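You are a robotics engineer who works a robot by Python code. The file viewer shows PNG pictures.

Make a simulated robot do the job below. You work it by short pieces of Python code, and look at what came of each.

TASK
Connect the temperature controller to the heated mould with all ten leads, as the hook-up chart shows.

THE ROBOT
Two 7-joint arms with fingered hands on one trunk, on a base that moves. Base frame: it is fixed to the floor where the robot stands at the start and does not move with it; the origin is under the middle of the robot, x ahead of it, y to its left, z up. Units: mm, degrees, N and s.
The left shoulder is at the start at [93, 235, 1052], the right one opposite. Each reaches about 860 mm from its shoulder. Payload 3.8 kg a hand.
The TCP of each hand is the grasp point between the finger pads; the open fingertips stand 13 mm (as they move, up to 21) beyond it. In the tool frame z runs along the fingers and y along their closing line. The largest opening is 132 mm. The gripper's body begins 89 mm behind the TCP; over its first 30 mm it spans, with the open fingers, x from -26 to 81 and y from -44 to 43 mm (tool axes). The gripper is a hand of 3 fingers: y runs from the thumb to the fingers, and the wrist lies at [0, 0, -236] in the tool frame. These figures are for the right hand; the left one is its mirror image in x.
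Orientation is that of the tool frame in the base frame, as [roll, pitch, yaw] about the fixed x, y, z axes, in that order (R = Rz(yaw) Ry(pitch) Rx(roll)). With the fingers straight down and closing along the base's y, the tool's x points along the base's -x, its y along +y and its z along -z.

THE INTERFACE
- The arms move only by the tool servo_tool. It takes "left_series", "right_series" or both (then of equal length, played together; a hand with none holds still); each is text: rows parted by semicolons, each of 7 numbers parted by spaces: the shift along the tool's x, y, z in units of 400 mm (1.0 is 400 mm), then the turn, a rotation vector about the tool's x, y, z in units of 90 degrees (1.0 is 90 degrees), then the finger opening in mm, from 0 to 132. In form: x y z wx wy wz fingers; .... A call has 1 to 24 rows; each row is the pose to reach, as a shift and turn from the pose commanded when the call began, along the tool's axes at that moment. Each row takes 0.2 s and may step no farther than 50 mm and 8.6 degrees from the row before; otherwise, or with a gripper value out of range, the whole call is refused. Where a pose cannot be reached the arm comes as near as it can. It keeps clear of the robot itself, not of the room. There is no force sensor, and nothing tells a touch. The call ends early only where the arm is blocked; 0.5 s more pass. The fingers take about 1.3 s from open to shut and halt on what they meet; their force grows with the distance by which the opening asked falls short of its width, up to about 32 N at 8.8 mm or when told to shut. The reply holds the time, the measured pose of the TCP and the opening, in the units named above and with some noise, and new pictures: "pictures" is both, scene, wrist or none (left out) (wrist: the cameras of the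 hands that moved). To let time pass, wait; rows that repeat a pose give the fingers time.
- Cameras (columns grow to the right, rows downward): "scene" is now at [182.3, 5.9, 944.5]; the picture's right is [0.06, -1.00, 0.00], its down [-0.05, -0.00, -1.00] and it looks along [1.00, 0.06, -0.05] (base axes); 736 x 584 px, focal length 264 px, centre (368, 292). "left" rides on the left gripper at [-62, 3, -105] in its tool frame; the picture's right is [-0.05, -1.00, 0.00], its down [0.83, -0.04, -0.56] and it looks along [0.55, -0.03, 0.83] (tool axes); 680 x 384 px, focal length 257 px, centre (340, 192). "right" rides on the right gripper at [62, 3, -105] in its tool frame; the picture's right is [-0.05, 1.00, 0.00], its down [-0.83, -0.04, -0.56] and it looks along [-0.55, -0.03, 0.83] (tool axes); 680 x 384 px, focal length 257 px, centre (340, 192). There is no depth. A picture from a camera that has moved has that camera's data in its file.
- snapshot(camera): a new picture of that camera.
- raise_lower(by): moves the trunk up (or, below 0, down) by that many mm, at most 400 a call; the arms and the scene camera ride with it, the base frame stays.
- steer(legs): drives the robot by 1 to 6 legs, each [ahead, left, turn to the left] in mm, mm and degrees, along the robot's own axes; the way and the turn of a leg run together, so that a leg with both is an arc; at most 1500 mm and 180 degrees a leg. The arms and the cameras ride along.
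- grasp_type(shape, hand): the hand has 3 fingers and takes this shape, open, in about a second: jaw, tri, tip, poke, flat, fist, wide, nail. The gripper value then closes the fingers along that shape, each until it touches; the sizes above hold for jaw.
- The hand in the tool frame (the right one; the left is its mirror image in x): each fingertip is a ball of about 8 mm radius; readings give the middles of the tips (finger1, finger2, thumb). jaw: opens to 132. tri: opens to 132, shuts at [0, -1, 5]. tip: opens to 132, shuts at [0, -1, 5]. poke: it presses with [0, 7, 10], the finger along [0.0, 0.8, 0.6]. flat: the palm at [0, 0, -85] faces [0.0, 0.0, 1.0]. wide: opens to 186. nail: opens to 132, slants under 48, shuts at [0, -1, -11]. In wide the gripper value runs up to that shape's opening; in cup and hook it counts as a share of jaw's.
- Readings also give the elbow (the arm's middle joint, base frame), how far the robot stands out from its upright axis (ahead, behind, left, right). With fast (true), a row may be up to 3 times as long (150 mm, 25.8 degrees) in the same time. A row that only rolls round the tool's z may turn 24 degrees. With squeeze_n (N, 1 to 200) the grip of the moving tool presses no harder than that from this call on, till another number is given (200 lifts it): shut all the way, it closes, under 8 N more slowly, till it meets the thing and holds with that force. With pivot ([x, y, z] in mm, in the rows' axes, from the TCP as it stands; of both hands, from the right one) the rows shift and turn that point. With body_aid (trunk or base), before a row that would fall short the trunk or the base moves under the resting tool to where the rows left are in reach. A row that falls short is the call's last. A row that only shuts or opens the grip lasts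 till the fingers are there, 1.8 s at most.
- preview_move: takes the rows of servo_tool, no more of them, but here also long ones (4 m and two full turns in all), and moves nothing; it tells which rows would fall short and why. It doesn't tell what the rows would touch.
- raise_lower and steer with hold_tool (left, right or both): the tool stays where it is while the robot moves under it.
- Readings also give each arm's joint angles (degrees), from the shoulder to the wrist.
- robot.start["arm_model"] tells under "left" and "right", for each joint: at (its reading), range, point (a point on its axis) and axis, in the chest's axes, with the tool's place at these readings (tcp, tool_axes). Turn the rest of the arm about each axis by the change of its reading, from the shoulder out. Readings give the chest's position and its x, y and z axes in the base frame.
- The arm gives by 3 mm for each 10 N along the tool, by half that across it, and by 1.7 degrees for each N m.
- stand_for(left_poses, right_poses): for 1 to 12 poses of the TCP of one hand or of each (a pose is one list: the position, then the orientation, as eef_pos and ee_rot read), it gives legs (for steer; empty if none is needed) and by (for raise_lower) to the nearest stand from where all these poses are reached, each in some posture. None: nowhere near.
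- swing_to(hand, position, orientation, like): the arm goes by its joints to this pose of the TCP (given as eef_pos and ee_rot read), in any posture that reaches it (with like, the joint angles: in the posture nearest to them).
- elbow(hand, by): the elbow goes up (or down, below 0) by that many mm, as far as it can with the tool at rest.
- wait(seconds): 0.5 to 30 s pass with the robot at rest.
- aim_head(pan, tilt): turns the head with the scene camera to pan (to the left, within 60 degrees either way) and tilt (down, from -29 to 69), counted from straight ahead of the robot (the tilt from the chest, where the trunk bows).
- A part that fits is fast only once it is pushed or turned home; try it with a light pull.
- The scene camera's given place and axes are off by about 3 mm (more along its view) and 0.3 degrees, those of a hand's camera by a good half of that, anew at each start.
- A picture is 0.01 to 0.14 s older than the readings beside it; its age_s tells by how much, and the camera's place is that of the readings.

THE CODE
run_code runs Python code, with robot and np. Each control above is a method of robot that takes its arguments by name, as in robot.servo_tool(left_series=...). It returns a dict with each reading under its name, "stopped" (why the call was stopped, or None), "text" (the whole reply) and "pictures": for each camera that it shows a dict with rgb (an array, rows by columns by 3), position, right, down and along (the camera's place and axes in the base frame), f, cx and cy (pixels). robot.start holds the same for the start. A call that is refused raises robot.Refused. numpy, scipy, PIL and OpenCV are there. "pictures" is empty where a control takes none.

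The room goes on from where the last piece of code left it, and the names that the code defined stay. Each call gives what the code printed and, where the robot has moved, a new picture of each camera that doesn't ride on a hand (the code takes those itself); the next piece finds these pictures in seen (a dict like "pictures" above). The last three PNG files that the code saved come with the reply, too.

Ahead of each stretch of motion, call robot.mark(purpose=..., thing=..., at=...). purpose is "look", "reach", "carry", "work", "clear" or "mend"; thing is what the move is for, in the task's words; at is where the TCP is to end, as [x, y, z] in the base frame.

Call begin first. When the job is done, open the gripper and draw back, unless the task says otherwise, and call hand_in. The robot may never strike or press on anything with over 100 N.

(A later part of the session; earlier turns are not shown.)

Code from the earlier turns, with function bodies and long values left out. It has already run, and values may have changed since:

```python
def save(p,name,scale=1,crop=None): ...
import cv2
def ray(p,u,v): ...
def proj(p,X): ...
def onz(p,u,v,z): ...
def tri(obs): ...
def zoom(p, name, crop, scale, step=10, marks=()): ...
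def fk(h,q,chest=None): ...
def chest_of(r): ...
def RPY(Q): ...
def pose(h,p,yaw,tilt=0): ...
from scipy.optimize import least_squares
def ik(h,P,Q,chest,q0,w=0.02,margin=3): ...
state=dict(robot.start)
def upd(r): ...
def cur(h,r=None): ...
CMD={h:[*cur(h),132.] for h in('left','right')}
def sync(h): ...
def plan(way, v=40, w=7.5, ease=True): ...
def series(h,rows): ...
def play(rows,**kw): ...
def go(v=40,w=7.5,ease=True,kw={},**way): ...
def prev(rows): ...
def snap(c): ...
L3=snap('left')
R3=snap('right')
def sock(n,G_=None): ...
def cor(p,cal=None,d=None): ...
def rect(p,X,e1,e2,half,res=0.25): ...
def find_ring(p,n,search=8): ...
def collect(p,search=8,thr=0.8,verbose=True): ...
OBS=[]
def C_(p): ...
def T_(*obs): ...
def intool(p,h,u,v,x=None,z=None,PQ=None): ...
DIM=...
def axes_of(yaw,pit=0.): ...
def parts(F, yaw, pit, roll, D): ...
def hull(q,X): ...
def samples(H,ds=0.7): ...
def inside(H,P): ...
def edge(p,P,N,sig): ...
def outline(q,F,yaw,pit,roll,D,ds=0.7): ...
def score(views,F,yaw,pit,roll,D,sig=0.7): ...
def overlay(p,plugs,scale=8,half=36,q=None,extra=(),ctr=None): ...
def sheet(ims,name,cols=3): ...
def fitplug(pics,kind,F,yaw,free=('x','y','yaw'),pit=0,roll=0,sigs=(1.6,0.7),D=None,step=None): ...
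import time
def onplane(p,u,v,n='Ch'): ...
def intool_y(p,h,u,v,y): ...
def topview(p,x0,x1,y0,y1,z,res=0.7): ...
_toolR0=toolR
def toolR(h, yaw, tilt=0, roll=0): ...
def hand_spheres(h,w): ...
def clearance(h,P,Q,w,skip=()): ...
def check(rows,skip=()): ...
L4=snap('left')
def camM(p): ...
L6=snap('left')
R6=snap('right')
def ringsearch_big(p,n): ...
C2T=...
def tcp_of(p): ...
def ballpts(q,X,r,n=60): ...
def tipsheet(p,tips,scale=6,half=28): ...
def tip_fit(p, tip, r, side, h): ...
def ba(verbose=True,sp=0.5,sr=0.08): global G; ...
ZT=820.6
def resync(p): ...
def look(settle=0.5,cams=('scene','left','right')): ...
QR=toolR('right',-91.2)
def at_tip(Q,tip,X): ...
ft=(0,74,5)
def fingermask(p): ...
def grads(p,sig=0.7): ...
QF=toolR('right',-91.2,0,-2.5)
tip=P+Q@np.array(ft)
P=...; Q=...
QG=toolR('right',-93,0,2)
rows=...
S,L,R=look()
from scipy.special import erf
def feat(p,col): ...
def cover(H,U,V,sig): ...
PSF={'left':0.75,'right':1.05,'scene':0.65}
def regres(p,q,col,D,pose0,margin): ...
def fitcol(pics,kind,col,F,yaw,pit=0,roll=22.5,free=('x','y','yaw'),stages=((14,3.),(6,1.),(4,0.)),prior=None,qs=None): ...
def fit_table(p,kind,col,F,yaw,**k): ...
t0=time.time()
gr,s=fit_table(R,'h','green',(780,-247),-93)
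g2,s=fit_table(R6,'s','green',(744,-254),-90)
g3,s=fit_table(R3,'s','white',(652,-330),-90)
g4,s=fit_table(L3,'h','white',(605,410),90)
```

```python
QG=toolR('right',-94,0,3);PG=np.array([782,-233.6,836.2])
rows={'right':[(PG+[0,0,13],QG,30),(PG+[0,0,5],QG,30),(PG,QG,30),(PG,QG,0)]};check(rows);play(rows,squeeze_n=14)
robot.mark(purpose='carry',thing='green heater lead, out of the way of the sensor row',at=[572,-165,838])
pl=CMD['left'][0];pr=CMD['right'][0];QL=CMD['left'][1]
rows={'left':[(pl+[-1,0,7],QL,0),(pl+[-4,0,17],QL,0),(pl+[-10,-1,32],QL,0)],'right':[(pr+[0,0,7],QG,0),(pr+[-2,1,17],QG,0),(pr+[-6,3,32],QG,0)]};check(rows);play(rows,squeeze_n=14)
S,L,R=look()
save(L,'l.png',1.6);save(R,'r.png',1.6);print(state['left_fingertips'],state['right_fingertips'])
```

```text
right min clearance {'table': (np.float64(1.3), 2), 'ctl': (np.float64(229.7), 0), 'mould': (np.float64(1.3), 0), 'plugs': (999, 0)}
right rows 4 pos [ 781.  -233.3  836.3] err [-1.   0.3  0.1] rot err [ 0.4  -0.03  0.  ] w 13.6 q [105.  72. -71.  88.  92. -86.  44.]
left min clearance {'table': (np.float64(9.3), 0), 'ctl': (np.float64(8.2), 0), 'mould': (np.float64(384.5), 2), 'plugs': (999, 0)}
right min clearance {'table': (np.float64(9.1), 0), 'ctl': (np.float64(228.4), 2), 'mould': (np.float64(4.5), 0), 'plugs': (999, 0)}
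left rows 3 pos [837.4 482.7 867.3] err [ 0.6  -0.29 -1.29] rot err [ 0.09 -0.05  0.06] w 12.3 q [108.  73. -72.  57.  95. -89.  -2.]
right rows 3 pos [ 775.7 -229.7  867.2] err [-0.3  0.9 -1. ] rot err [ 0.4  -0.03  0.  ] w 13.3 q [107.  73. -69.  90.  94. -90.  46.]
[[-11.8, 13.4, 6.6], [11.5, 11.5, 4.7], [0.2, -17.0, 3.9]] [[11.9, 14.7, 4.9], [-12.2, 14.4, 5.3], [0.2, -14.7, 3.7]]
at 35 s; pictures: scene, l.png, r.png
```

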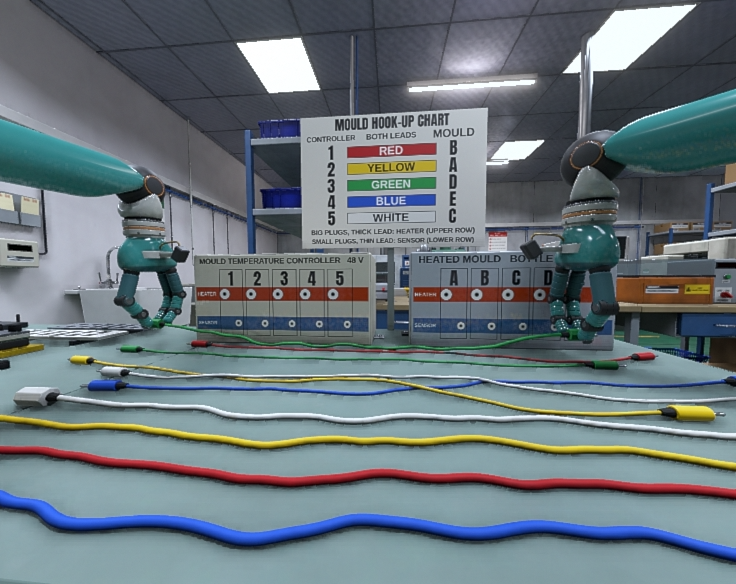

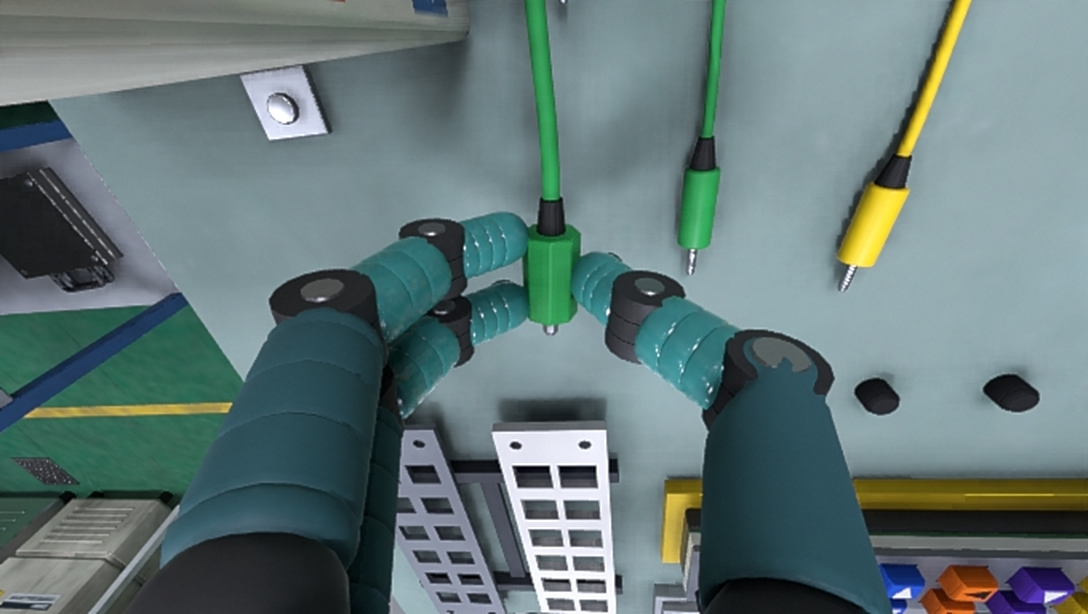

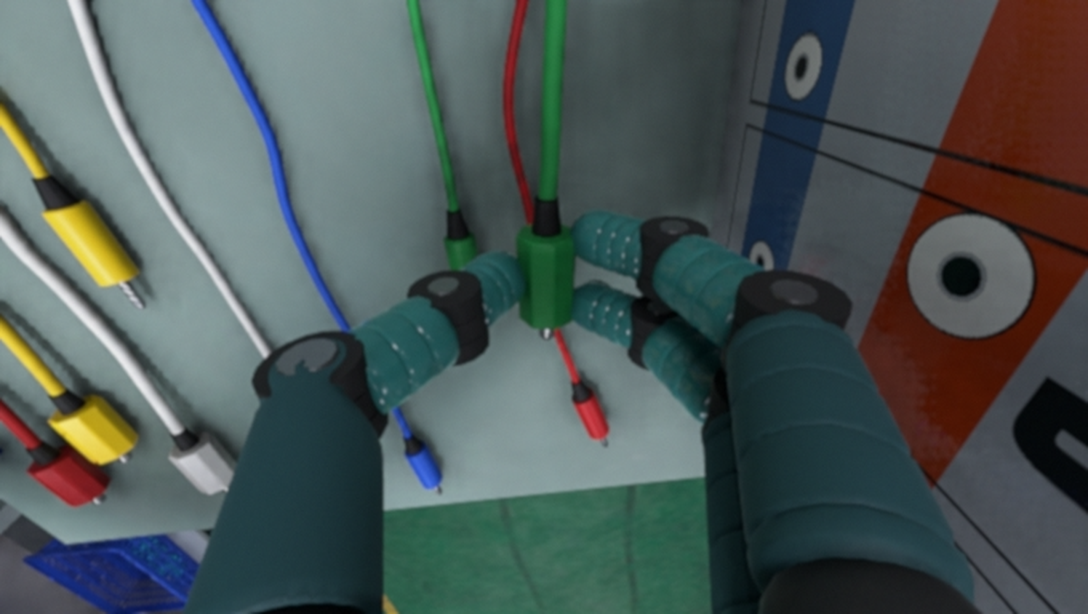

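```python
S7,L7,R7=S,L,R
for p in(S,R): print(p['cam'],end=' ');OBS.append((p,collect(p,4)))
def inhand(p,kind,col,F0=(13,0,8),yaw0=0,pit0=0,free=('x','y','yaw'),**k):
    # plug pose in a hand frame whose x runs toward the pin and whose z is up (for the tool straight down)
    h=p['cam'];t,M=C2T[h];B=HB[h];pp=dict(p,position=B.T@t,right=B.T@M[:,0],down=B.T@M[:,1],along=B.T@M[:,2]);q=cor(pp)
    r,s=fitcol([p],kind,col,F0,yaw0,pit0,free=free,qs=[q],**k);return r,s,q
HB={h:_toolR0(h,0,0).T for h in('left','right')}   # tool = HB @ hand
def toworld(h,P,Q,pl):
    W=Q@HB[h];f=W@axes_of(pl[1],pl[2])[0];return P+W@pl[0],np.degrees(np.arctan2(f[1],f[0])),np.degrees(np.arcsin(f[2])),pl[3],pl[4]
ims=[]
for p in(L,R):
    r,s,q=inhand(p,'h','green',(13,0,-7.5),free=('x','y','z','yaw'));print(r[:4],s);ims.append(overlay(p,[r],5,55,q=q))
sheet(ims,'a.png')
QLp=toolR('left',90,3,0);QRp=toolR('right',-90,3,0)
rows=plan({'left':[((815,484,925),toolR('left',84,1,2),0),((700,487,945),toolR('left',88,2,0),0),((580,487,930),QLp,0),((550,486,862),QLp,0)],
           'right':[((762,-229,925),toolR('right',-93,1,1),0),((675,-228,945),toolR('right',-91,2,0),0),((568,-227,930),QRp,0),((539,-225,862),QRp,0)]},v=32)
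check(rows);prev(rows)
```

```text
scene 1h 0.97 [0. 0.]; 1s 0.97 [0.2 0.1]; 2h 0.97 [0.1 0. ]; 2s 0.98 [ 0.1 -0. ]; 3h 0.98 [ 0.1 -0. ]; 3s 0.97 [0.1 0. ]; 4h 0.97 [-0. -0.]; 4s 0.97 [ 0. -0.]; 5h 0.97 [ 0.1 -0. ]; 5s 0.97 [ 0. -0.]; Ah 0.97 [0.1 0. ]; As 0.97 [ 0.1 -0.1]; Bh 0.98 [ 0. -0.]; Bs 0.98 [-0.  0.]; Ch 0.98 [-0. -0.]; Cs 0.97 [-0.  -0.1]; Dh 0.97 [-0.1 -0. ]; 
right Cs 0.96 [1.6 0.6]; Dh 0.97 [2. 0.]; Ds 0.64 [1.7 0.8]; 
(array([12.69,  2.91, -5.55]), np.float64(3.629321793522429), 0, 22.5) 0.10087520039399009
(array([12.  , -0.42, -4.43]), np.float64(-2.7291138974282805), 0, 22.5) 0.09439180271978462
left min clearance {'table': (np.float64(27.8), 11), 'ctl': (np.float64(24.8), 0), 'mould': (np.float64(383.4), 0), 'plugs': (999, 0)}
right min clearance {'table': (np.float64(27.8), 11), 'ctl': (np.float64(228.9), 0), 'mould': (np.float64(13.7), 0), 'plugs': (999, 0)}
every row is in reach
left fingertips at the last pose, as now bent (base frame): [[562.0, 475.0, 856.0], [560.0, 499.0, 858.0], [532.0, 487.0, 858.0]]
right fingertips at the last pose, as now bent (base frame): [[554.0, -213.0, 856.0], [553.0, -237.0, 858.0], [524.0, -225.0, 858.0]]
at 35 s; pictures: scene, a.png
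```

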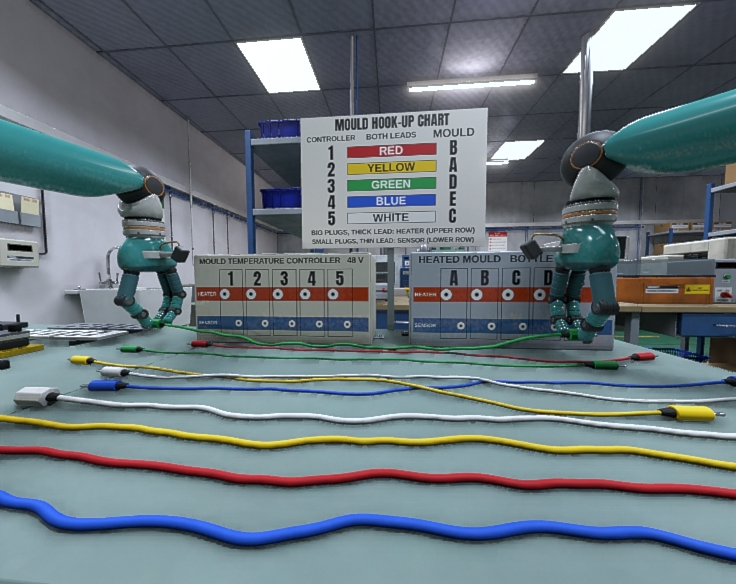

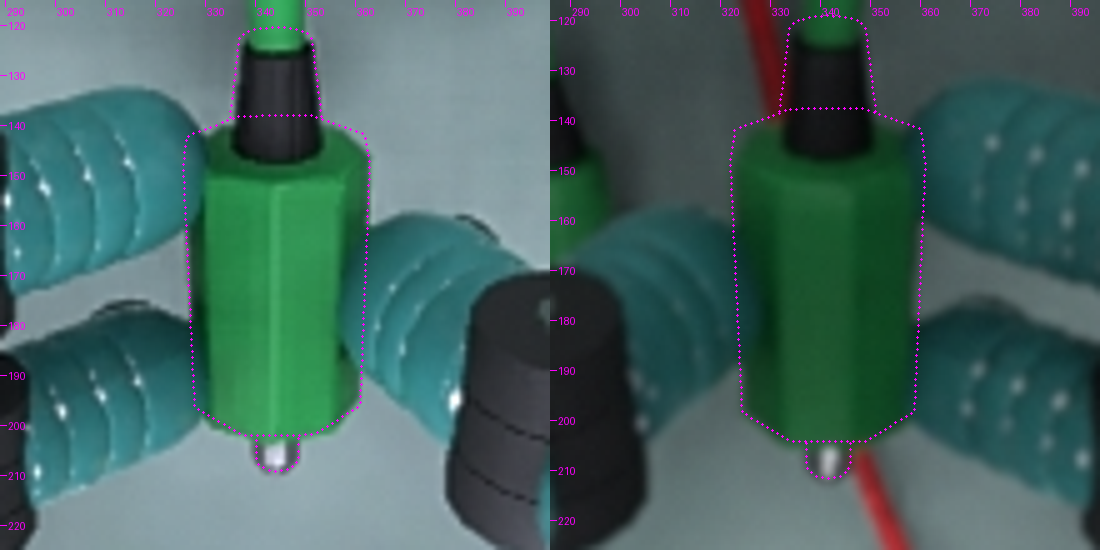

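```python
play(rows,squeeze_n=14)
S,L,R=look()
save(L,'l.png',1.6);save(R,'r.png',1.6)
print([onz(C_(R),u,v,ZT+2.5) for u,v in[(340,100)]],tcp_of(R)[0],tcp_of(L)[0])
topview(R,470,660,-360,-150,ZT+2.5,0.3).save('a.png')
```

```text
left rows 12 pos [550.3 484.7 861.6] err [ 0.3 -1.3 -0.4] rot err [ 0.    0.3  -0.08] w 12.3 q [104. 121. -80. 127. 102. -80.  30.]
right rows 12 pos [ 538.5 -225.5  861. ] err [-0.5 -0.5 -1. ] rot err [ 0.    0.1  -0.21] w 13.4 q [104.  99. -66. 142. 101. -86.  69.]
[array([ 539.88, -201.27,  823.1 ])] [ 539.05 -224.63  862.32] [549.56 485.18 862.06]
at 39 s; pictures: scene, l.png, r.png, a.png
```

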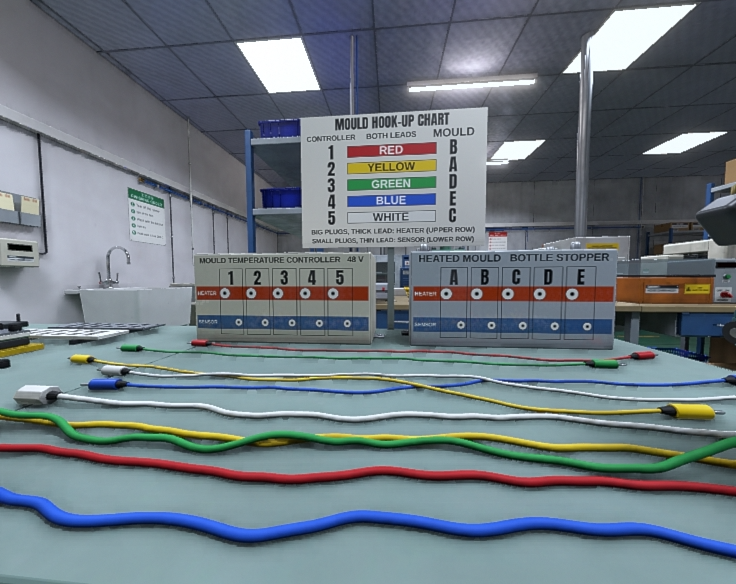

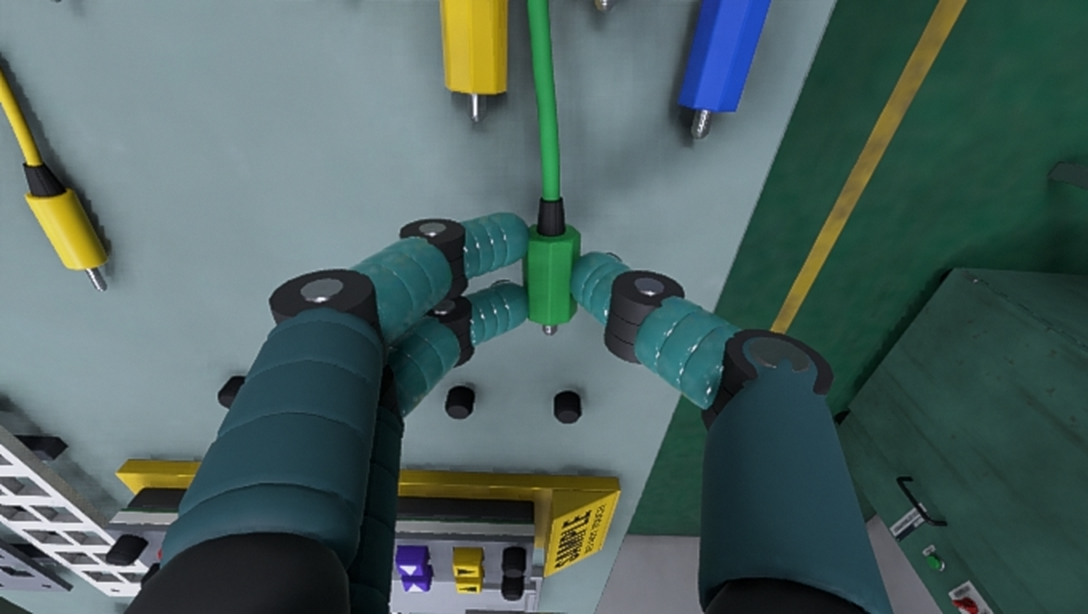

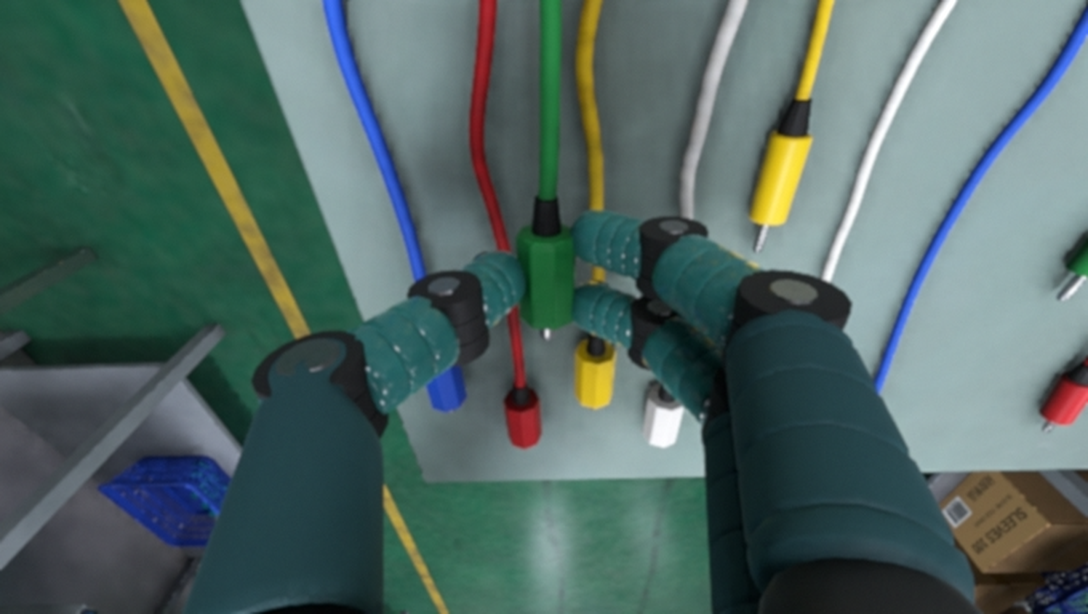

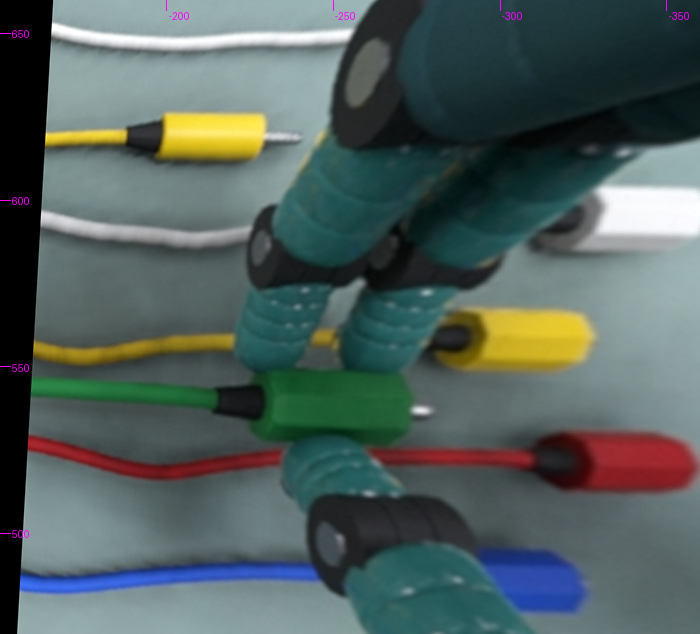

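```python
S8,L8,R8=S,L,R
pl=np.array([549.,486,837.4]);pr=np.array([538.7,-225,839.4]);up=np.array([0,0,1.])
rows={'left':[(pl+up*13,QLp,0),(pl+up*4,QLp,0),(pl,QLp,0)],'right':[(pr+up*12,QRp,0),(pr+up*4,QRp,0),(pr,QRp,0)]};check(rows);play(rows,squeeze_n=14)
robot.mark(purpose='clear',thing='green heater lead',at=[539,-225,875])
rows={'left':[(pl,QLp,27),(pl+up*12,QLp,27),(pl+up*36,QLp,27)],'right':[(pr,QRp,25),(pr+up*12,QRp,25),(pr+up*36,QRp,25)]};play(rows)
S9,L9,R9=look()
ghL,s=fit_table(L9,'h','green',(546,499),90);ghR,s2=fit_table(R9,'h','green',(538,-238),-90);print(ghL[:2],s,ghR[:2],s2)
sheet([overlay(L9,[ghL],3,(110,80)),overlay(R9,[ghR],3,(110,80))],'a.png')
rR,s=fit_table(R7,'s','red',(795,-340),-82);print('red R',rR[:2],s)
rL,s=fit_table(L4,'s','red',(824.7,399),87);print('red L',rL[:2],s)
zoom(S7,'b.png',(510,210,650,360),7,10);zoom(R7,'c.png',(130,110,560,260),3,20)
```

```text
left min clearance {'table': (np.float64(3.2), 2), 'ctl': (np.float64(254.5), 0), 'mould': (np.float64(475.0), 0), 'plugs': (999, 0)}
right min clearance {'table': (np.float64(5.2), 2), 'ctl': (np.float64(360.7), 0), 'mould': (np.float64(245.8), 0), 'plugs': (999, 0)}
left rows 3 pos [549.3 488.3 838.6] err [0.3 2.3 1.2] rot err [ 0.   -0.2   0.29] w 12.3 q [102. 121. -82. 128.  99. -75.  31.]
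right rows 3 pos [ 539.9 -226.4  840.1] err [ 1.2 -1.4  0.7] rot err [ 0.   0.  -0.2] w 13.4 q [101.  98. -68. 142.  97. -84.  70.]
left rows 3 pos [549.2 488.3 875.7] err [0.2 2.3 2.3] rot err [ 0.   -0.2   0.39] w 26.9 q [104. 123. -77. 127. 103. -81.  29.]
right rows 3 pos [ 540.7 -224.5  873.4] err [ 2.   0.5 -2. ] rot err [-0.   -0.1  -0.19] w 23.9 q [105.  99. -64. 141. 103. -88.  68.]
(array([550.75, 505.39, 829.1 ]), np.float64(94.1627604200084)) 0.09878061624600935 (array([ 544.58, -241.6 ,  829.1 ]), np.float64(-91.50134837168021)) 0.0977214173205414
red R (array([ 791.01, -344.4 ,  826.15]), np.float64(-76.05186394151184)) 0.08880436534437534
red L (array([824.36, 398.95, 826.15]), np.float64(87.62271311656676)) 0.08305471661083336
at 41 s; pictures: scene, a.png, b.png, c.png
```

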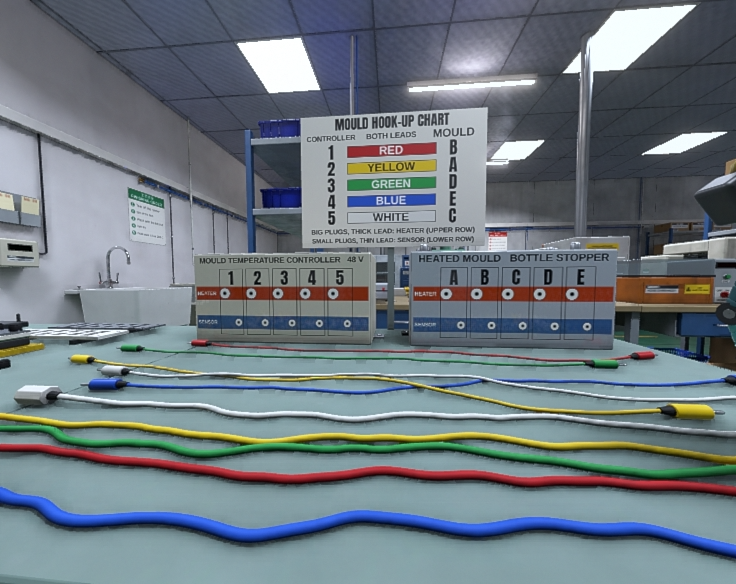

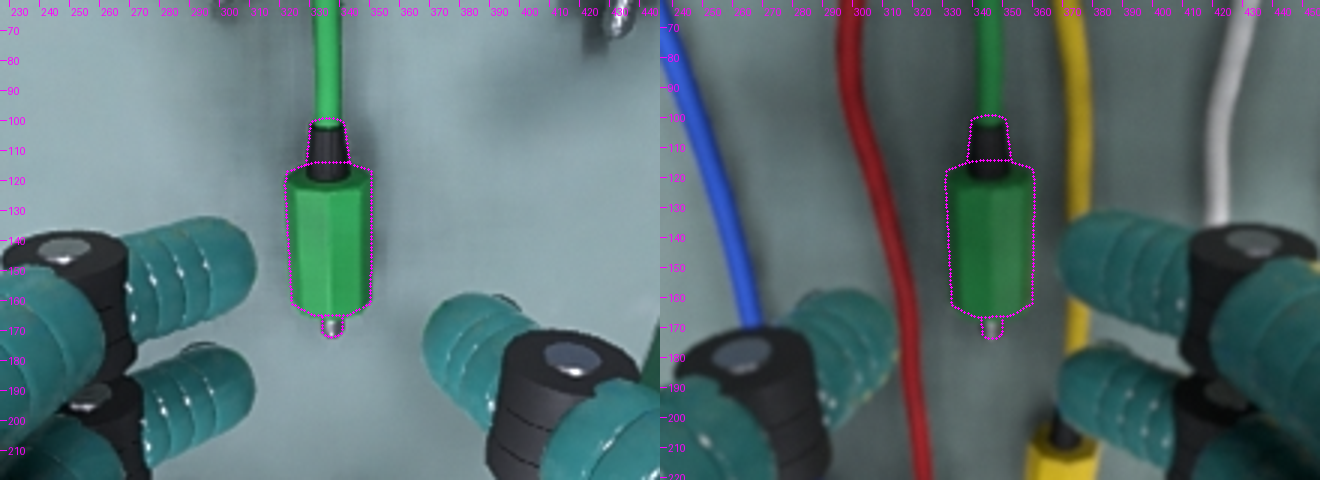

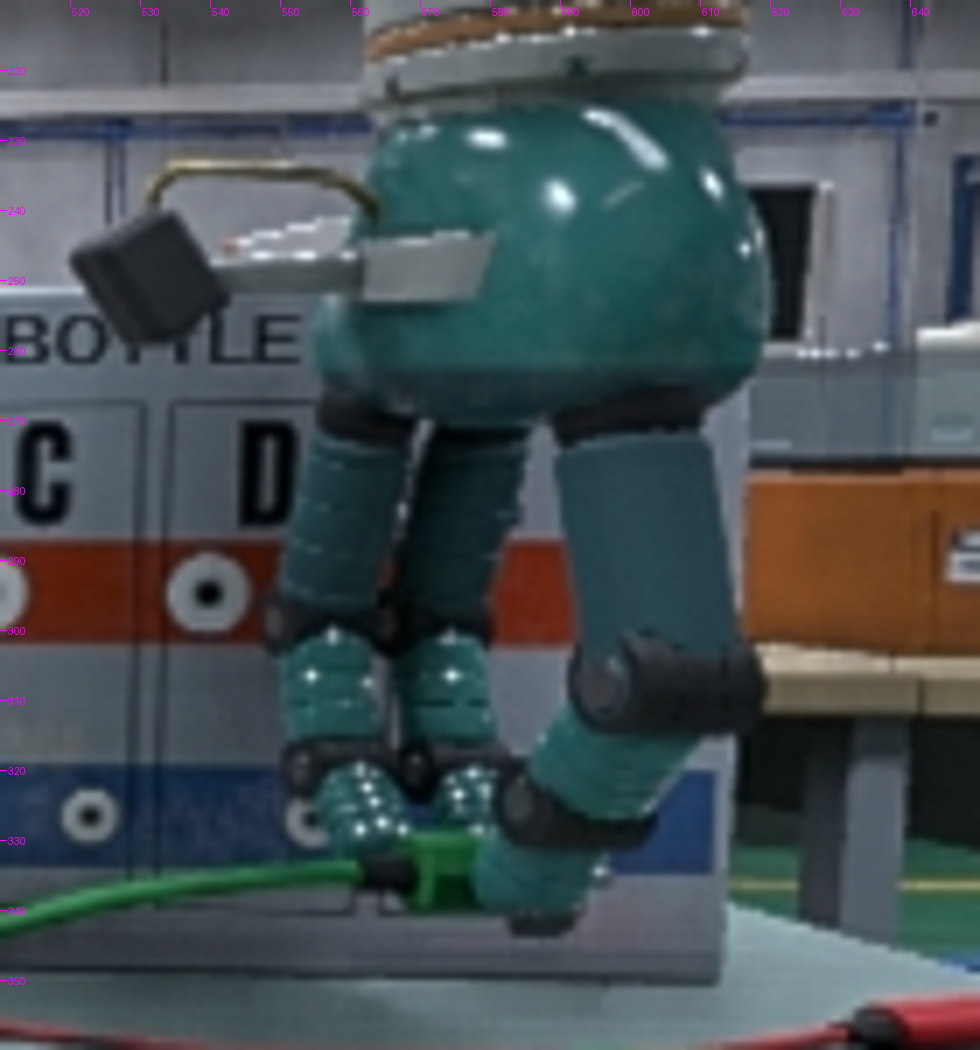

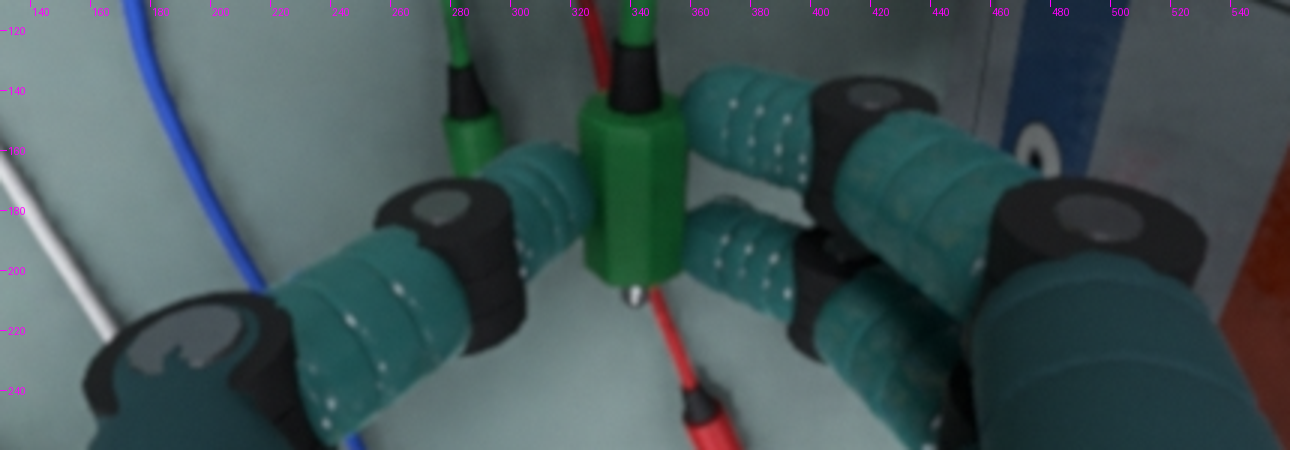

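```python
P,Q=tcp_of(R7)
for n,a,b in[('fm',(548.7,299),(496.5,182.5)),('fd',(551.8,319.5),(421,141.7)),('td',(583,323.5),(276.7,178.3)),('tm',(595,307.2),(191,222))]:
    X,e=T_((S7,*a),(R7,*b));print(n,Q.T@(X-P),e)
for n,(u,v,x) in dict(fm_out=(532,190,23),fm_in=(461,186,23),fd_out=(442,146,21.5),fd_in=(400,143,21.5),tm_out=(158,236,11.5)).items(): print(n,intool(R7,'right',u,v,x=x,PQ=(P,Q)))
topview(L4,690,860,300,540,ZT+1.5,0.3).save('a.png')
```

```text
fm [ 21.49  44.83 -40.13] [ 1.1 -0.2  2.7 -4.8]
fd [21.32 32.04 -9.  ] [ 1.1 -0.1  1.7 -3.6]
td [ 11.62 -24.08 -15.82] [ 0.8 -0.3  0.8 -2.5]
tm [ 12.48 -44.64 -41.77] [ 0.6 -0.4  1.1 -2.5]
fm_out [ 23.    47.89 -48.9 ]
fm_in [ 23.    31.89 -45.75]
fd_out [ 21.5   36.52 -17.39]
fd_in [ 21.5   22.66 -12.99]
tm_out [ 11.5  -52.17 -47.49]
at 41 s; pictures: a.png
```

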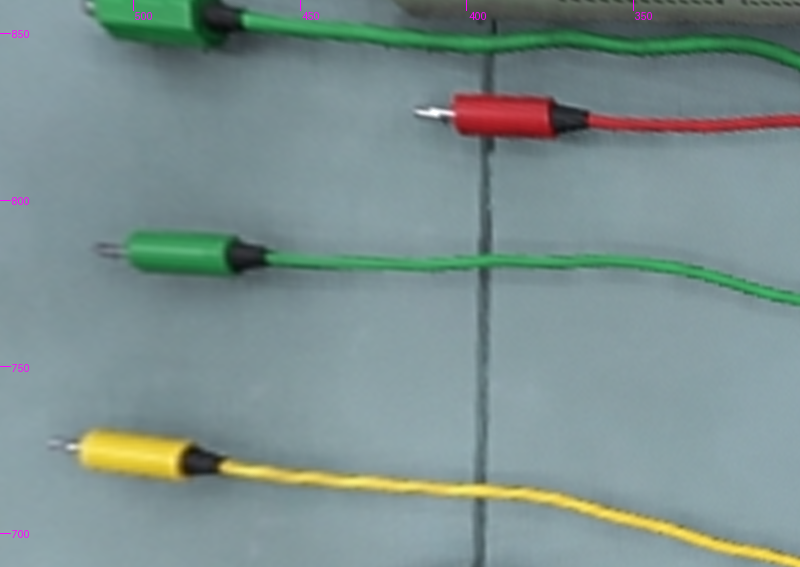

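```python
def hand_spheres(h,w):
    S=[];I=lambda v:np.interp(w,[0,13,39,132],v)
    def chain(x,pts,rs):
        for (p,r),(q,s) in zip(list(zip(pts,rs))[:-1],list(zip(pts,rs))[1:]):
            for t in np.linspace(0,1,5): S.append((x,p[0]+(q[0]-p[0])*t,p[1]+(q[1]-p[1])*t,r+(s-r)*t))
    for x in(-12,12): chain(x,[(w/2+8,5),(I([24,30,41,71]),I([-13,-14,-15,-17])),(I([37,41,49,60]),-47),(27,-88)],[8,9,10.5,12])
    chain(0,[(-w/2-9,4),(-I([20,26,37,69]),-16),(-I([40,44,53,57]),-45),(-27,-88)],[9,10,11.5,13])
    for y in(-22,0,22): S+= [(0,y,-112,27),(0,y*.8,-135,29)]
    S+=[(0,0,-170,38),(0,0,-205,38),(0,0,-236,42),(72,3,-118,20),(45,3,-112,8)]
    S=np.array(S,float)
    if h=='left': S[:,0]*=-1
    return S
SG={'left':-1,'right':1}
BACK=20.0
def grasp_pose(h,pl,tilt=5,roll=0,dyaw=6,zc=None,back=None):
    F,yaw=pl[0],pl[1];f=axes_of(yaw)[0];Q=toolR(h,yaw+SG[h]*dyaw,tilt,roll);P=F-f*(back or BACK)
    P=P-Q@np.array([0,0,5.])*[1,1,0]+f*5*np.sin(np.radians(tilt))
    P[2]=0;S=hand_spheres(h,22);P[2]=ZT+0.7-((S[:,:3]@Q.T)[:,2]-S[:,3]).min() if zc is None else zc
    return P,Q
Pr,Qr=grasp_pose('right',rR,roll=4);print(Pr,clearance('right',Pr,Qr,22))
QK=toolR('left',88.8,0,-5.5);ftl=(0,70,5)
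Pk=at_tip(QK,ftl,(838,385.7,ZT+30));print(Pk,clearance('left',at_tip(QK,ftl,(840,385.7,ZT+9.5)),QK,124))
robot.mark(purpose='reach',thing='red sensor lead, both plugs',at=[float(x) for x in Pr])
rows=plan({'left':[((620,455,900),toolR('left',90,2,-1),70),((735,395,885),toolR('left',89,0,-4),118),(Pk,QK,124)],
           'right':[((610,-250,900),toolR('right',-85,4,1),24),((745,-315,885),toolR('right',-73,5,3),22),(Pr+[0,0,24],Qr,22)]},v=[38,38,22])
check(rows);play(rows)
S,L,R=look()
rR,s=fit_table(R,'s','red',rR[0],rR[1]);print('red R',rR[:2],s)
rL,s=fit_table(L,'s','red',rL[0],rL[1]);print('red L',rL[:2],s)
P,Q=tcp_of(L);print('tip',P+Q@np.array(ftl),state['left_fingertips'])
sheet([overlay(L,[rL],5,(70,70)),overlay(R,[rR],5,(70,70))],'a.png');collect(L,4);collect(R,4);save(L,'l.png',1.6)
```

```text
[ 785.82 -325.12  835.66] {'table': np.float64(0.7000000000000455), 'ctl': np.float64(322.9838114090076), 'mould': np.float64(2.732751181575461), 'plugs': 999}
[768.82 387.15 862.29] {'table': np.float64(1.5), 'ctl': np.float64(4.2745662658032515), 'mould': np.float64(291.25012172556944), 'plugs': 999}
left min clearance {'table': (np.float64(22.0), 8), 'ctl': (np.float64(6.3), 8), 'mould': (np.float64(291.7), 8), 'plugs': (999, 0)}
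right min clearance {'table': (np.float64(24.7), 8), 'ctl': (np.float64(320.5), 3), 'mould': (np.float64(2.7), 8), 'plugs': (999, 0)}
left rows 9 pos [767.1 384.2 860.3] err [-1.72 -2.95 -1.99] rot err [ 0.1  0.2 -0.3] w 117.9 q [110.  74. -75.  79. 100. -95.  29.]
right rows 9 pos [ 784.9 -324.   859.3] err [-0.92  1.12 -0.36] rot err [-0.26  0.12  0.53] w 22.0 q [105.  81. -70.  86.  91. -88.  10.]
red R (array([ 791.34, -343.12,  826.15]), np.float64(-75.92510653121812)) 0.09898324960340475
red L (array([824.77, 401.16, 826.15]), np.float64(84.56011052350799)) 0.10868043446709703
tip [835.63 384.09 848.51] [[-12.5, 70.1, 5.9], [12.2, 70.3, 6.6], [0.1, -69.9, 3.8]]
1s 0.93 [-0.9 -0.9]; 
Es 0.97 [0.8 0. ];
at 44 s; pictures: scene, a.png, l.png
```

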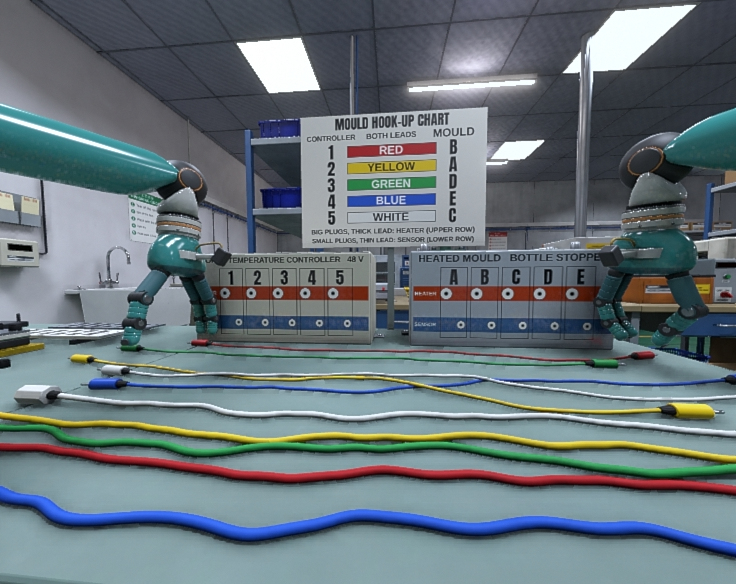

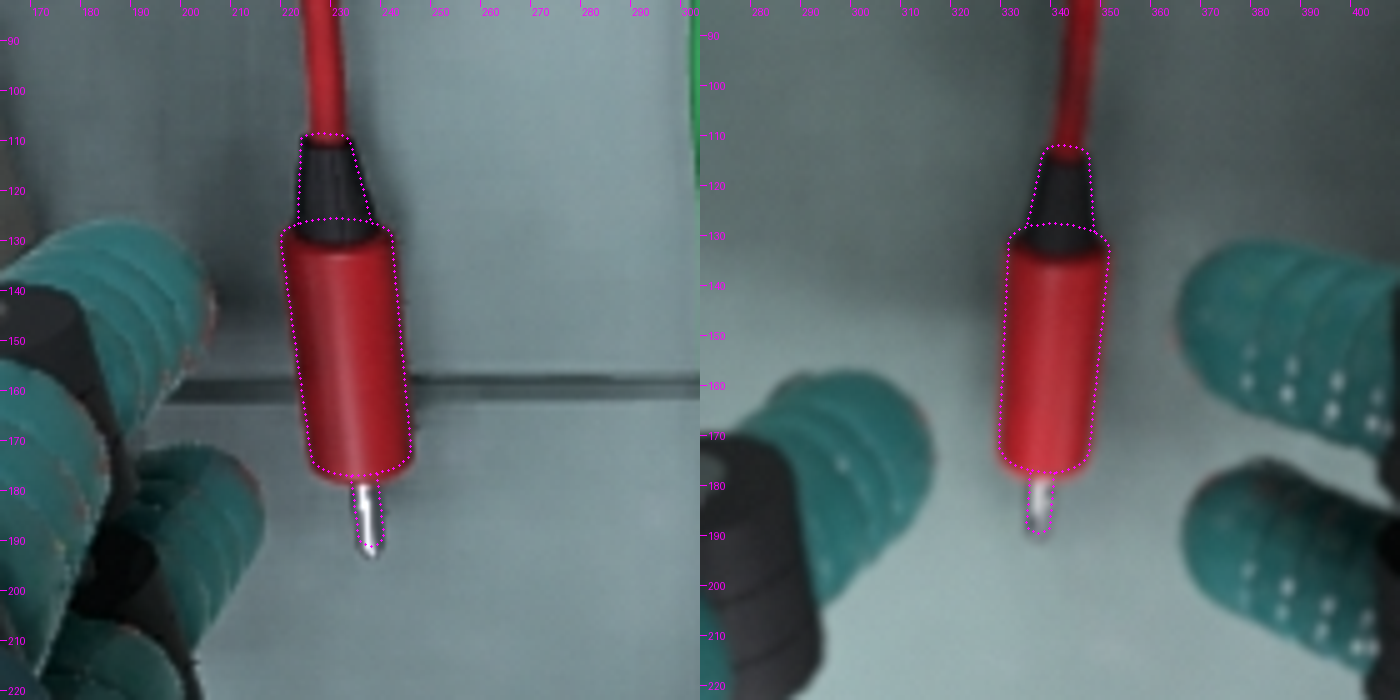

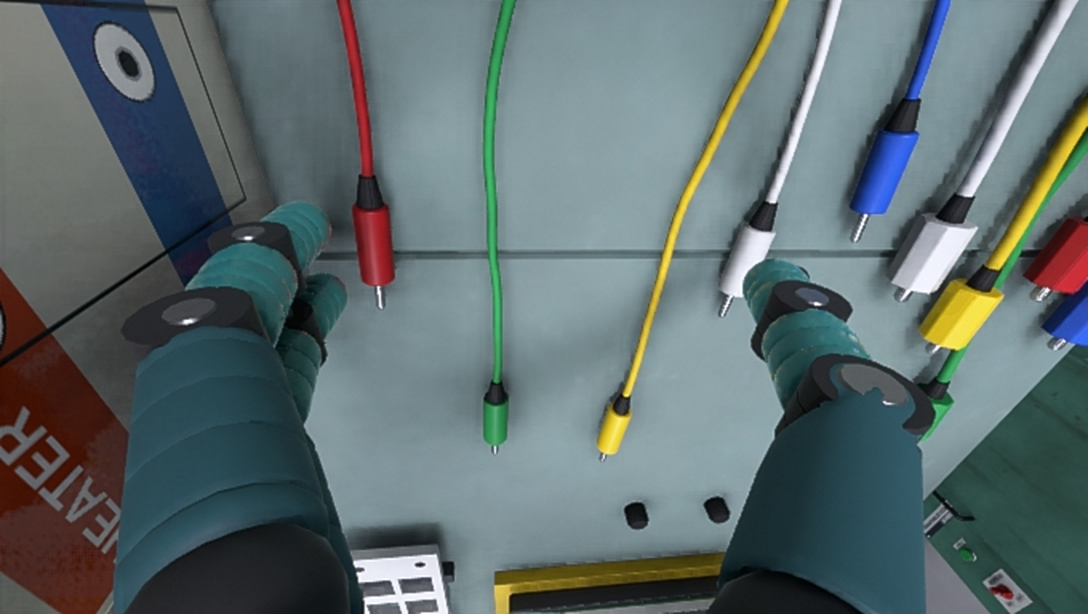

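```python
def regres(p,q,col,D,pose0,margin):
    pr=parts(*pose0,D);H=hull(q,pr['body']);h,w=p['rgb'].shape[:2]
    u0,v0=np.maximum(H.min(0)-margin,0).astype(int);u1,v1=np.minimum(H.max(0)+margin+1,[w,h]).astype(int)
    V,U=np.mgrid[v0:v1,u0:u1];U=U.ravel()+.5;V=V.ravel()+.5;k=cover(H,U,V,margin/2.)>0.03
    U,V=U[k],V[k];I=(V.astype(int),U.astype(int));f=feat(p,col)[I];wt=fingermask(p)[I]
    f_,_,_=axes_of(pose0[1],pose0[2]);tail=hull(q,parts(pose0[0]-f_*(D['L']+D['cl']-1),pose0[1],pose0[2],0,dict(D,L=25,r=D['c1']+.5))['body'])
    wt=wt*(1-cover(tail,U,V,1.))
    if col=='white': wt=wt*(1-cover(hull(q,parts(pose0[0],pose0[1],pose0[2],0,dict(D,rp=D['rp']+1))['pin']),U,V,1.)*(1-cover(H,U,V,1.)))
    def res(pose,sig,D=D):
        pr=parts(*pose,D);s=np.hypot(sig,PSF[p['cam']]);cb=cover(hull(q,pr['body']),U,V,s);cc=cover(hull(q,pr['cone']),U,V,s)
        rear=(q['position']-(pose[0]-axes_of(pose[1],pose[2])[0]*D['L']))@axes_of(pose[1],pose[2])[0]<0
        return wt*((cb*(1-cc) if rear else cb)-f)
    return res
ims=[]
for p,k,col,F,yw in[(L,'s','red',rL[0],rL[1]),(R,'s','red',rR[0],rR[1]),(L6,'s','green',(784,494.5),87),(L6,'s','yellow',(727,508),81),(R6,'s','green',(744,-254),-92),(L9,'h','green',ghL[0],ghL[1]),(R9,'h','green',ghR[0],ghR[1]),(L6,'h','green',(853.5,499),86)]:
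    r,s=fit_table(p,k,col,F,yw);rs=regres(p,C_(p),col,DIM[k],r[:4],5)
    g=lambda x:rs((np.array([x[0],x[1],r[0][2]]),x[2],0,22.5),0,dict(DIM[k],L=x[3],r=x[4]))
    o=least_squares(g,[r[0][0],r[0][1],r[1],DIM[k]['L'],DIM[k]['r']],jac=lambda x:np.array([(g(x+e)-g(x-e))/0.1 for e in np.eye(5)*0.05]).T,max_nfev=15)
    e,s2=fitplug([p],k,r[0],r[1],roll=22.5,free=('x','y','yaw','L','r'),sigs=(0.8,0.7))
    print(p['cam'],k,col,r[0],round(r[1],1),'| free',o.x,'| edge',e[0][:2],round(e[1],1),round(e[4]['L'],1),round(e[4]['r'],2));ims.append(overlay(p,[r],4,48))
sheet(ims,'a.png',4)
```

```text
left s red [824.78 401.28 826.15] 84.6 | free [824.91 402.24  84.39  28.28   5.71] | edge [824.62 402.3 ] 85.8 25.7 5.66
right s red [ 791.36 -343.22  826.15] -76.0 | free [ 791.6  -344.07  -75.84   28.28    5.77] | edge [ 791.58 -344.13] -75.9 27.2 5.5
left s green [784.32 493.71 826.15] 86.8 | free [784.33 494.52  86.98  28.07   5.77] | edge [784.   494.43] 87.8 26.9 5.73
left s yellow [726.42 506.52 826.15] 81.7 | free [726.49 507.62  82.22  28.35   5.96] | edge [725.85 507.72] 83.5 27.0 5.56
right s green [ 744.1  -253.63  826.15] -93.0 | free [ 744.04 -254.75  -92.93   28.6     5.74] | edge [ 744.08 -254.55] -93.0 26.3 5.52
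left h green [550.75 505.47 829.1 ] 94.1 | free [550.69 506.23  94.12  27.91   8.94] | edge [550.42 505.94] 94.8 26.6 9.14
right h green [ 544.54 -241.64  829.1 ] -91.7 | free [ 544.54 -242.62  -91.56   28.24    9.09] | edge [ 544.91 -242.33] -90.5 26.0 8.95
left h green [853.55 498.71 829.1 ] 85.1 | free [853.58 499.42  85.28  27.84   8.78] | edge [853.23 499.15] 86.3 25.0 8.89
at 44 s; pictures: a.png
```

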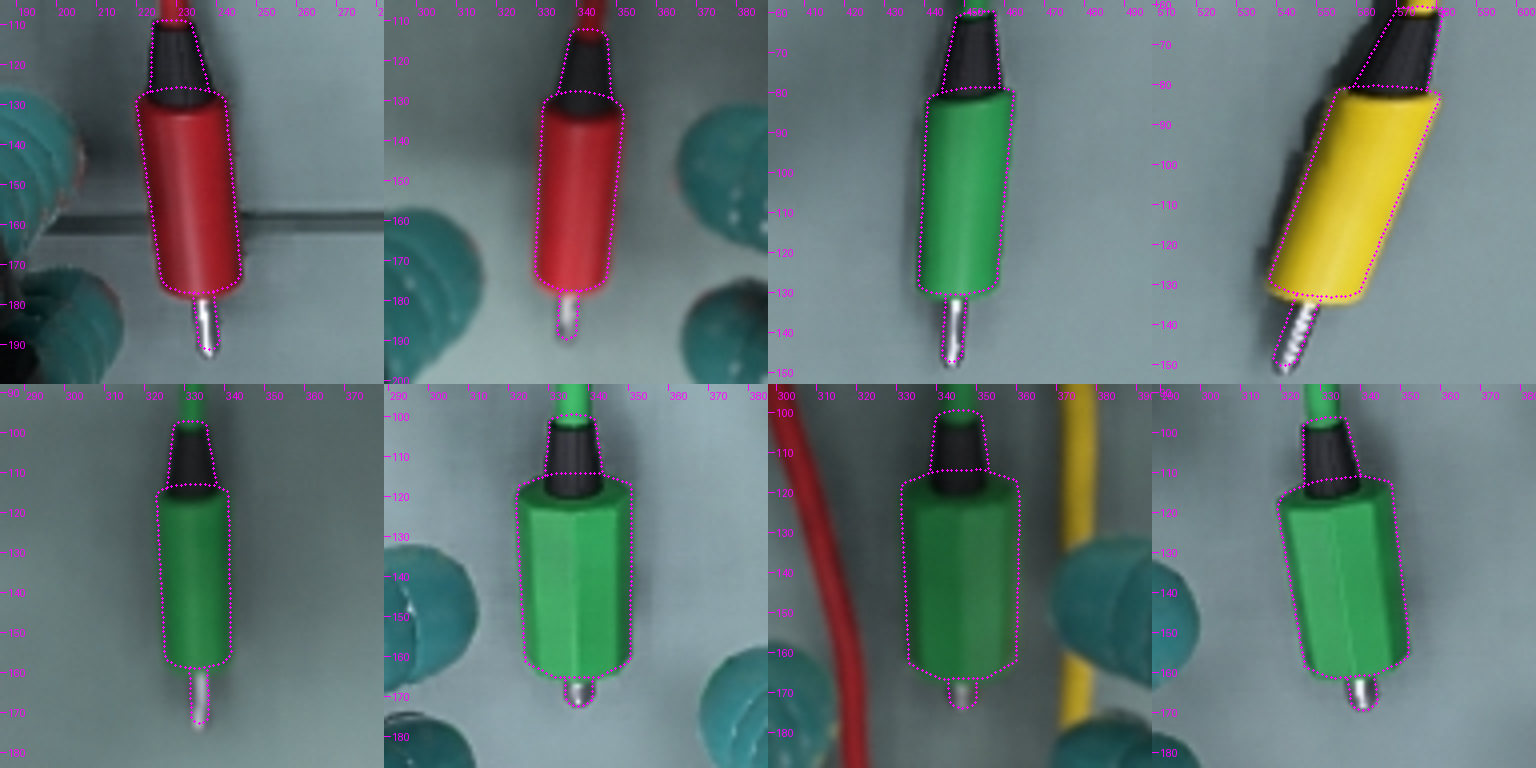

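```python
DIM['s'].update(L=27.);DIM['h'].update(L=27.,r=9.0)
DIMF={'s':dict(DIM['s'],L=28.2,r=5.7,cl=9.1),'h':dict(DIM['h'],L=28.0,r=8.95,cl=9.5)}
import inspect
def fitcol(pics,kind,col,F,yaw,pit=0,roll=22.5,free=('x','y','yaw'),stages=((14,3.),(6,1.),(4,0.)),prior=None,qs=None):
    D=DIMF[kind];val=dict(x=F[0],y=F[1],z=F[2],yaw=yaw,pit=pit,roll=roll);qs=qs or [C_(p) for p in pics]
    def un(x):
        v=dict(val);v.update(zip(free,x));return np.array([v['x'],v['y'],v['z']]),v['yaw'],v['pit'],v['roll']
    x=np.array([val[k] for k in free],float)
    for mg,sg in stages:
        rs=[regres(p,q,col,D,un(x),mg if p['cam']!='scene' else max(3,mg/2.5)) for p,q in zip(pics,qs)]
        def f(x):
            r=[r_(un(x),sg if p['cam']!='scene' else sg/2.5) for r_,p in zip(rs,pics)]
            if prior: r.append(np.atleast_1d(prior(*un(x))))
            return np.concatenate(r)
        s=least_squares(f,x,jac=lambda x:np.array([(f(x+e)-f(x-e))/0.1 for e in np.eye(len(x))*0.05]).T,max_nfev=15,xtol=1e-6);x=s.x
    return un(x)+(DIM[kind],),float(np.sqrt((s.fun**2).mean()))
rR,s=fit_table(R,'s','red',rR[0],rR[1]);rL,s=fit_table(L,'s','red',rL[0],rL[1]);print(rR[:2],rL[:2])
OBS.append((L,collect(L,4)));OBS.append((R,collect(R,4)))
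Pr,Qr=grasp_pose('right',rR,roll=4)
QK=toolR('left',87,0,-5.5);yk=388.5
robot.mark(purpose='reach',thing='red sensor lead, both plugs',at=[float(x) for x in Pr])
rows={'left':[(at_tip(QK,ftl,(840.5,yk,z)),QK,124) for z in(843,835,ZT+10.5,ZT+9.7)],'right':[(Pr+up*z,Qr,22) for z in(16,8,2,0)]}
check(rows);play(rows)
robot.mark(purpose='work',thing='red sensor lead: draw its plug away from the controller',at=[745,390,843])
rows={'left':[(at_tip(QK,ftl,(x,yk,ZT+9.7)),QK,124) for x in(834,826,819,815)]};play(rows)
S,L,R=look()
rR,s=fit_table(R,'s','red',rR[0],rR[1]);print('red R',rR[:2],s,tcp_of(R)[0],grasp_pose('right',rR,roll=4)[0])
rL,s=fit_table(L,'s','red',rL[0]-[21,0,0],rL[1]);print('red L',rL[:2],s)
sheet([overlay(L,[rL],5,(70,70)),overlay(R,[rR],5,(70,70))],'a.png')
```

```text
(array([ 791.59, -344.05,  826.15]), np.float64(-75.86213328076046)) (array([824.91, 402.2 , 826.15]), np.float64(84.40222828393625))
1s 0.93 [-0.9 -0.9]; 
Es 0.97 [0.8 0. ]; 
left min clearance {'table': (np.float64(1.7), 3), 'ctl': (np.float64(3.5), 0), 'mould': (np.float64(296.1), 0), 'plugs': (999, 0)}
right min clearance {'table': (np.float64(0.7), 3), 'ctl': (np.float64(322.7), 0), 'mould': (np.float64(2.2), 0), 'plugs': (999, 0)}
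left rows 4 pos [771.4 391.5 842.8] err [ 0.   -0.62  0.81] rot err [ 0.08 -0.3   0.1 ] w 125.1 q [109.  74. -77.  78. 100. -92.  26.]
right rows 4 pos [ 785.5 -323.9  836.9] err [-0.84  0.89  1.24] rot err [ 0.15  0.16 -0.35] w 22.4 q [102.  80. -70.  86.  90. -85.  10.]
left rows 4 pos [747.1 390.2 842.9] err [ 1.2  -1.92  0.91] rot err [ 0.08 -0.4   0.2 ] w 125.3 q [108.  78. -76.  86. 100. -91.  29.]
red R (array([ 791.11, -342.05,  826.15]), np.float64(-76.48450719991762)) 0.0719737315556673 [ 785.23 -322.64  836.47] [ 786.07 -322.73  835.66]
red L (array([802.89, 401.03, 826.15]), np.float64(87.66508863401991)) 0.10857640081733858
at 46 s; pictures: scene, a.png
```

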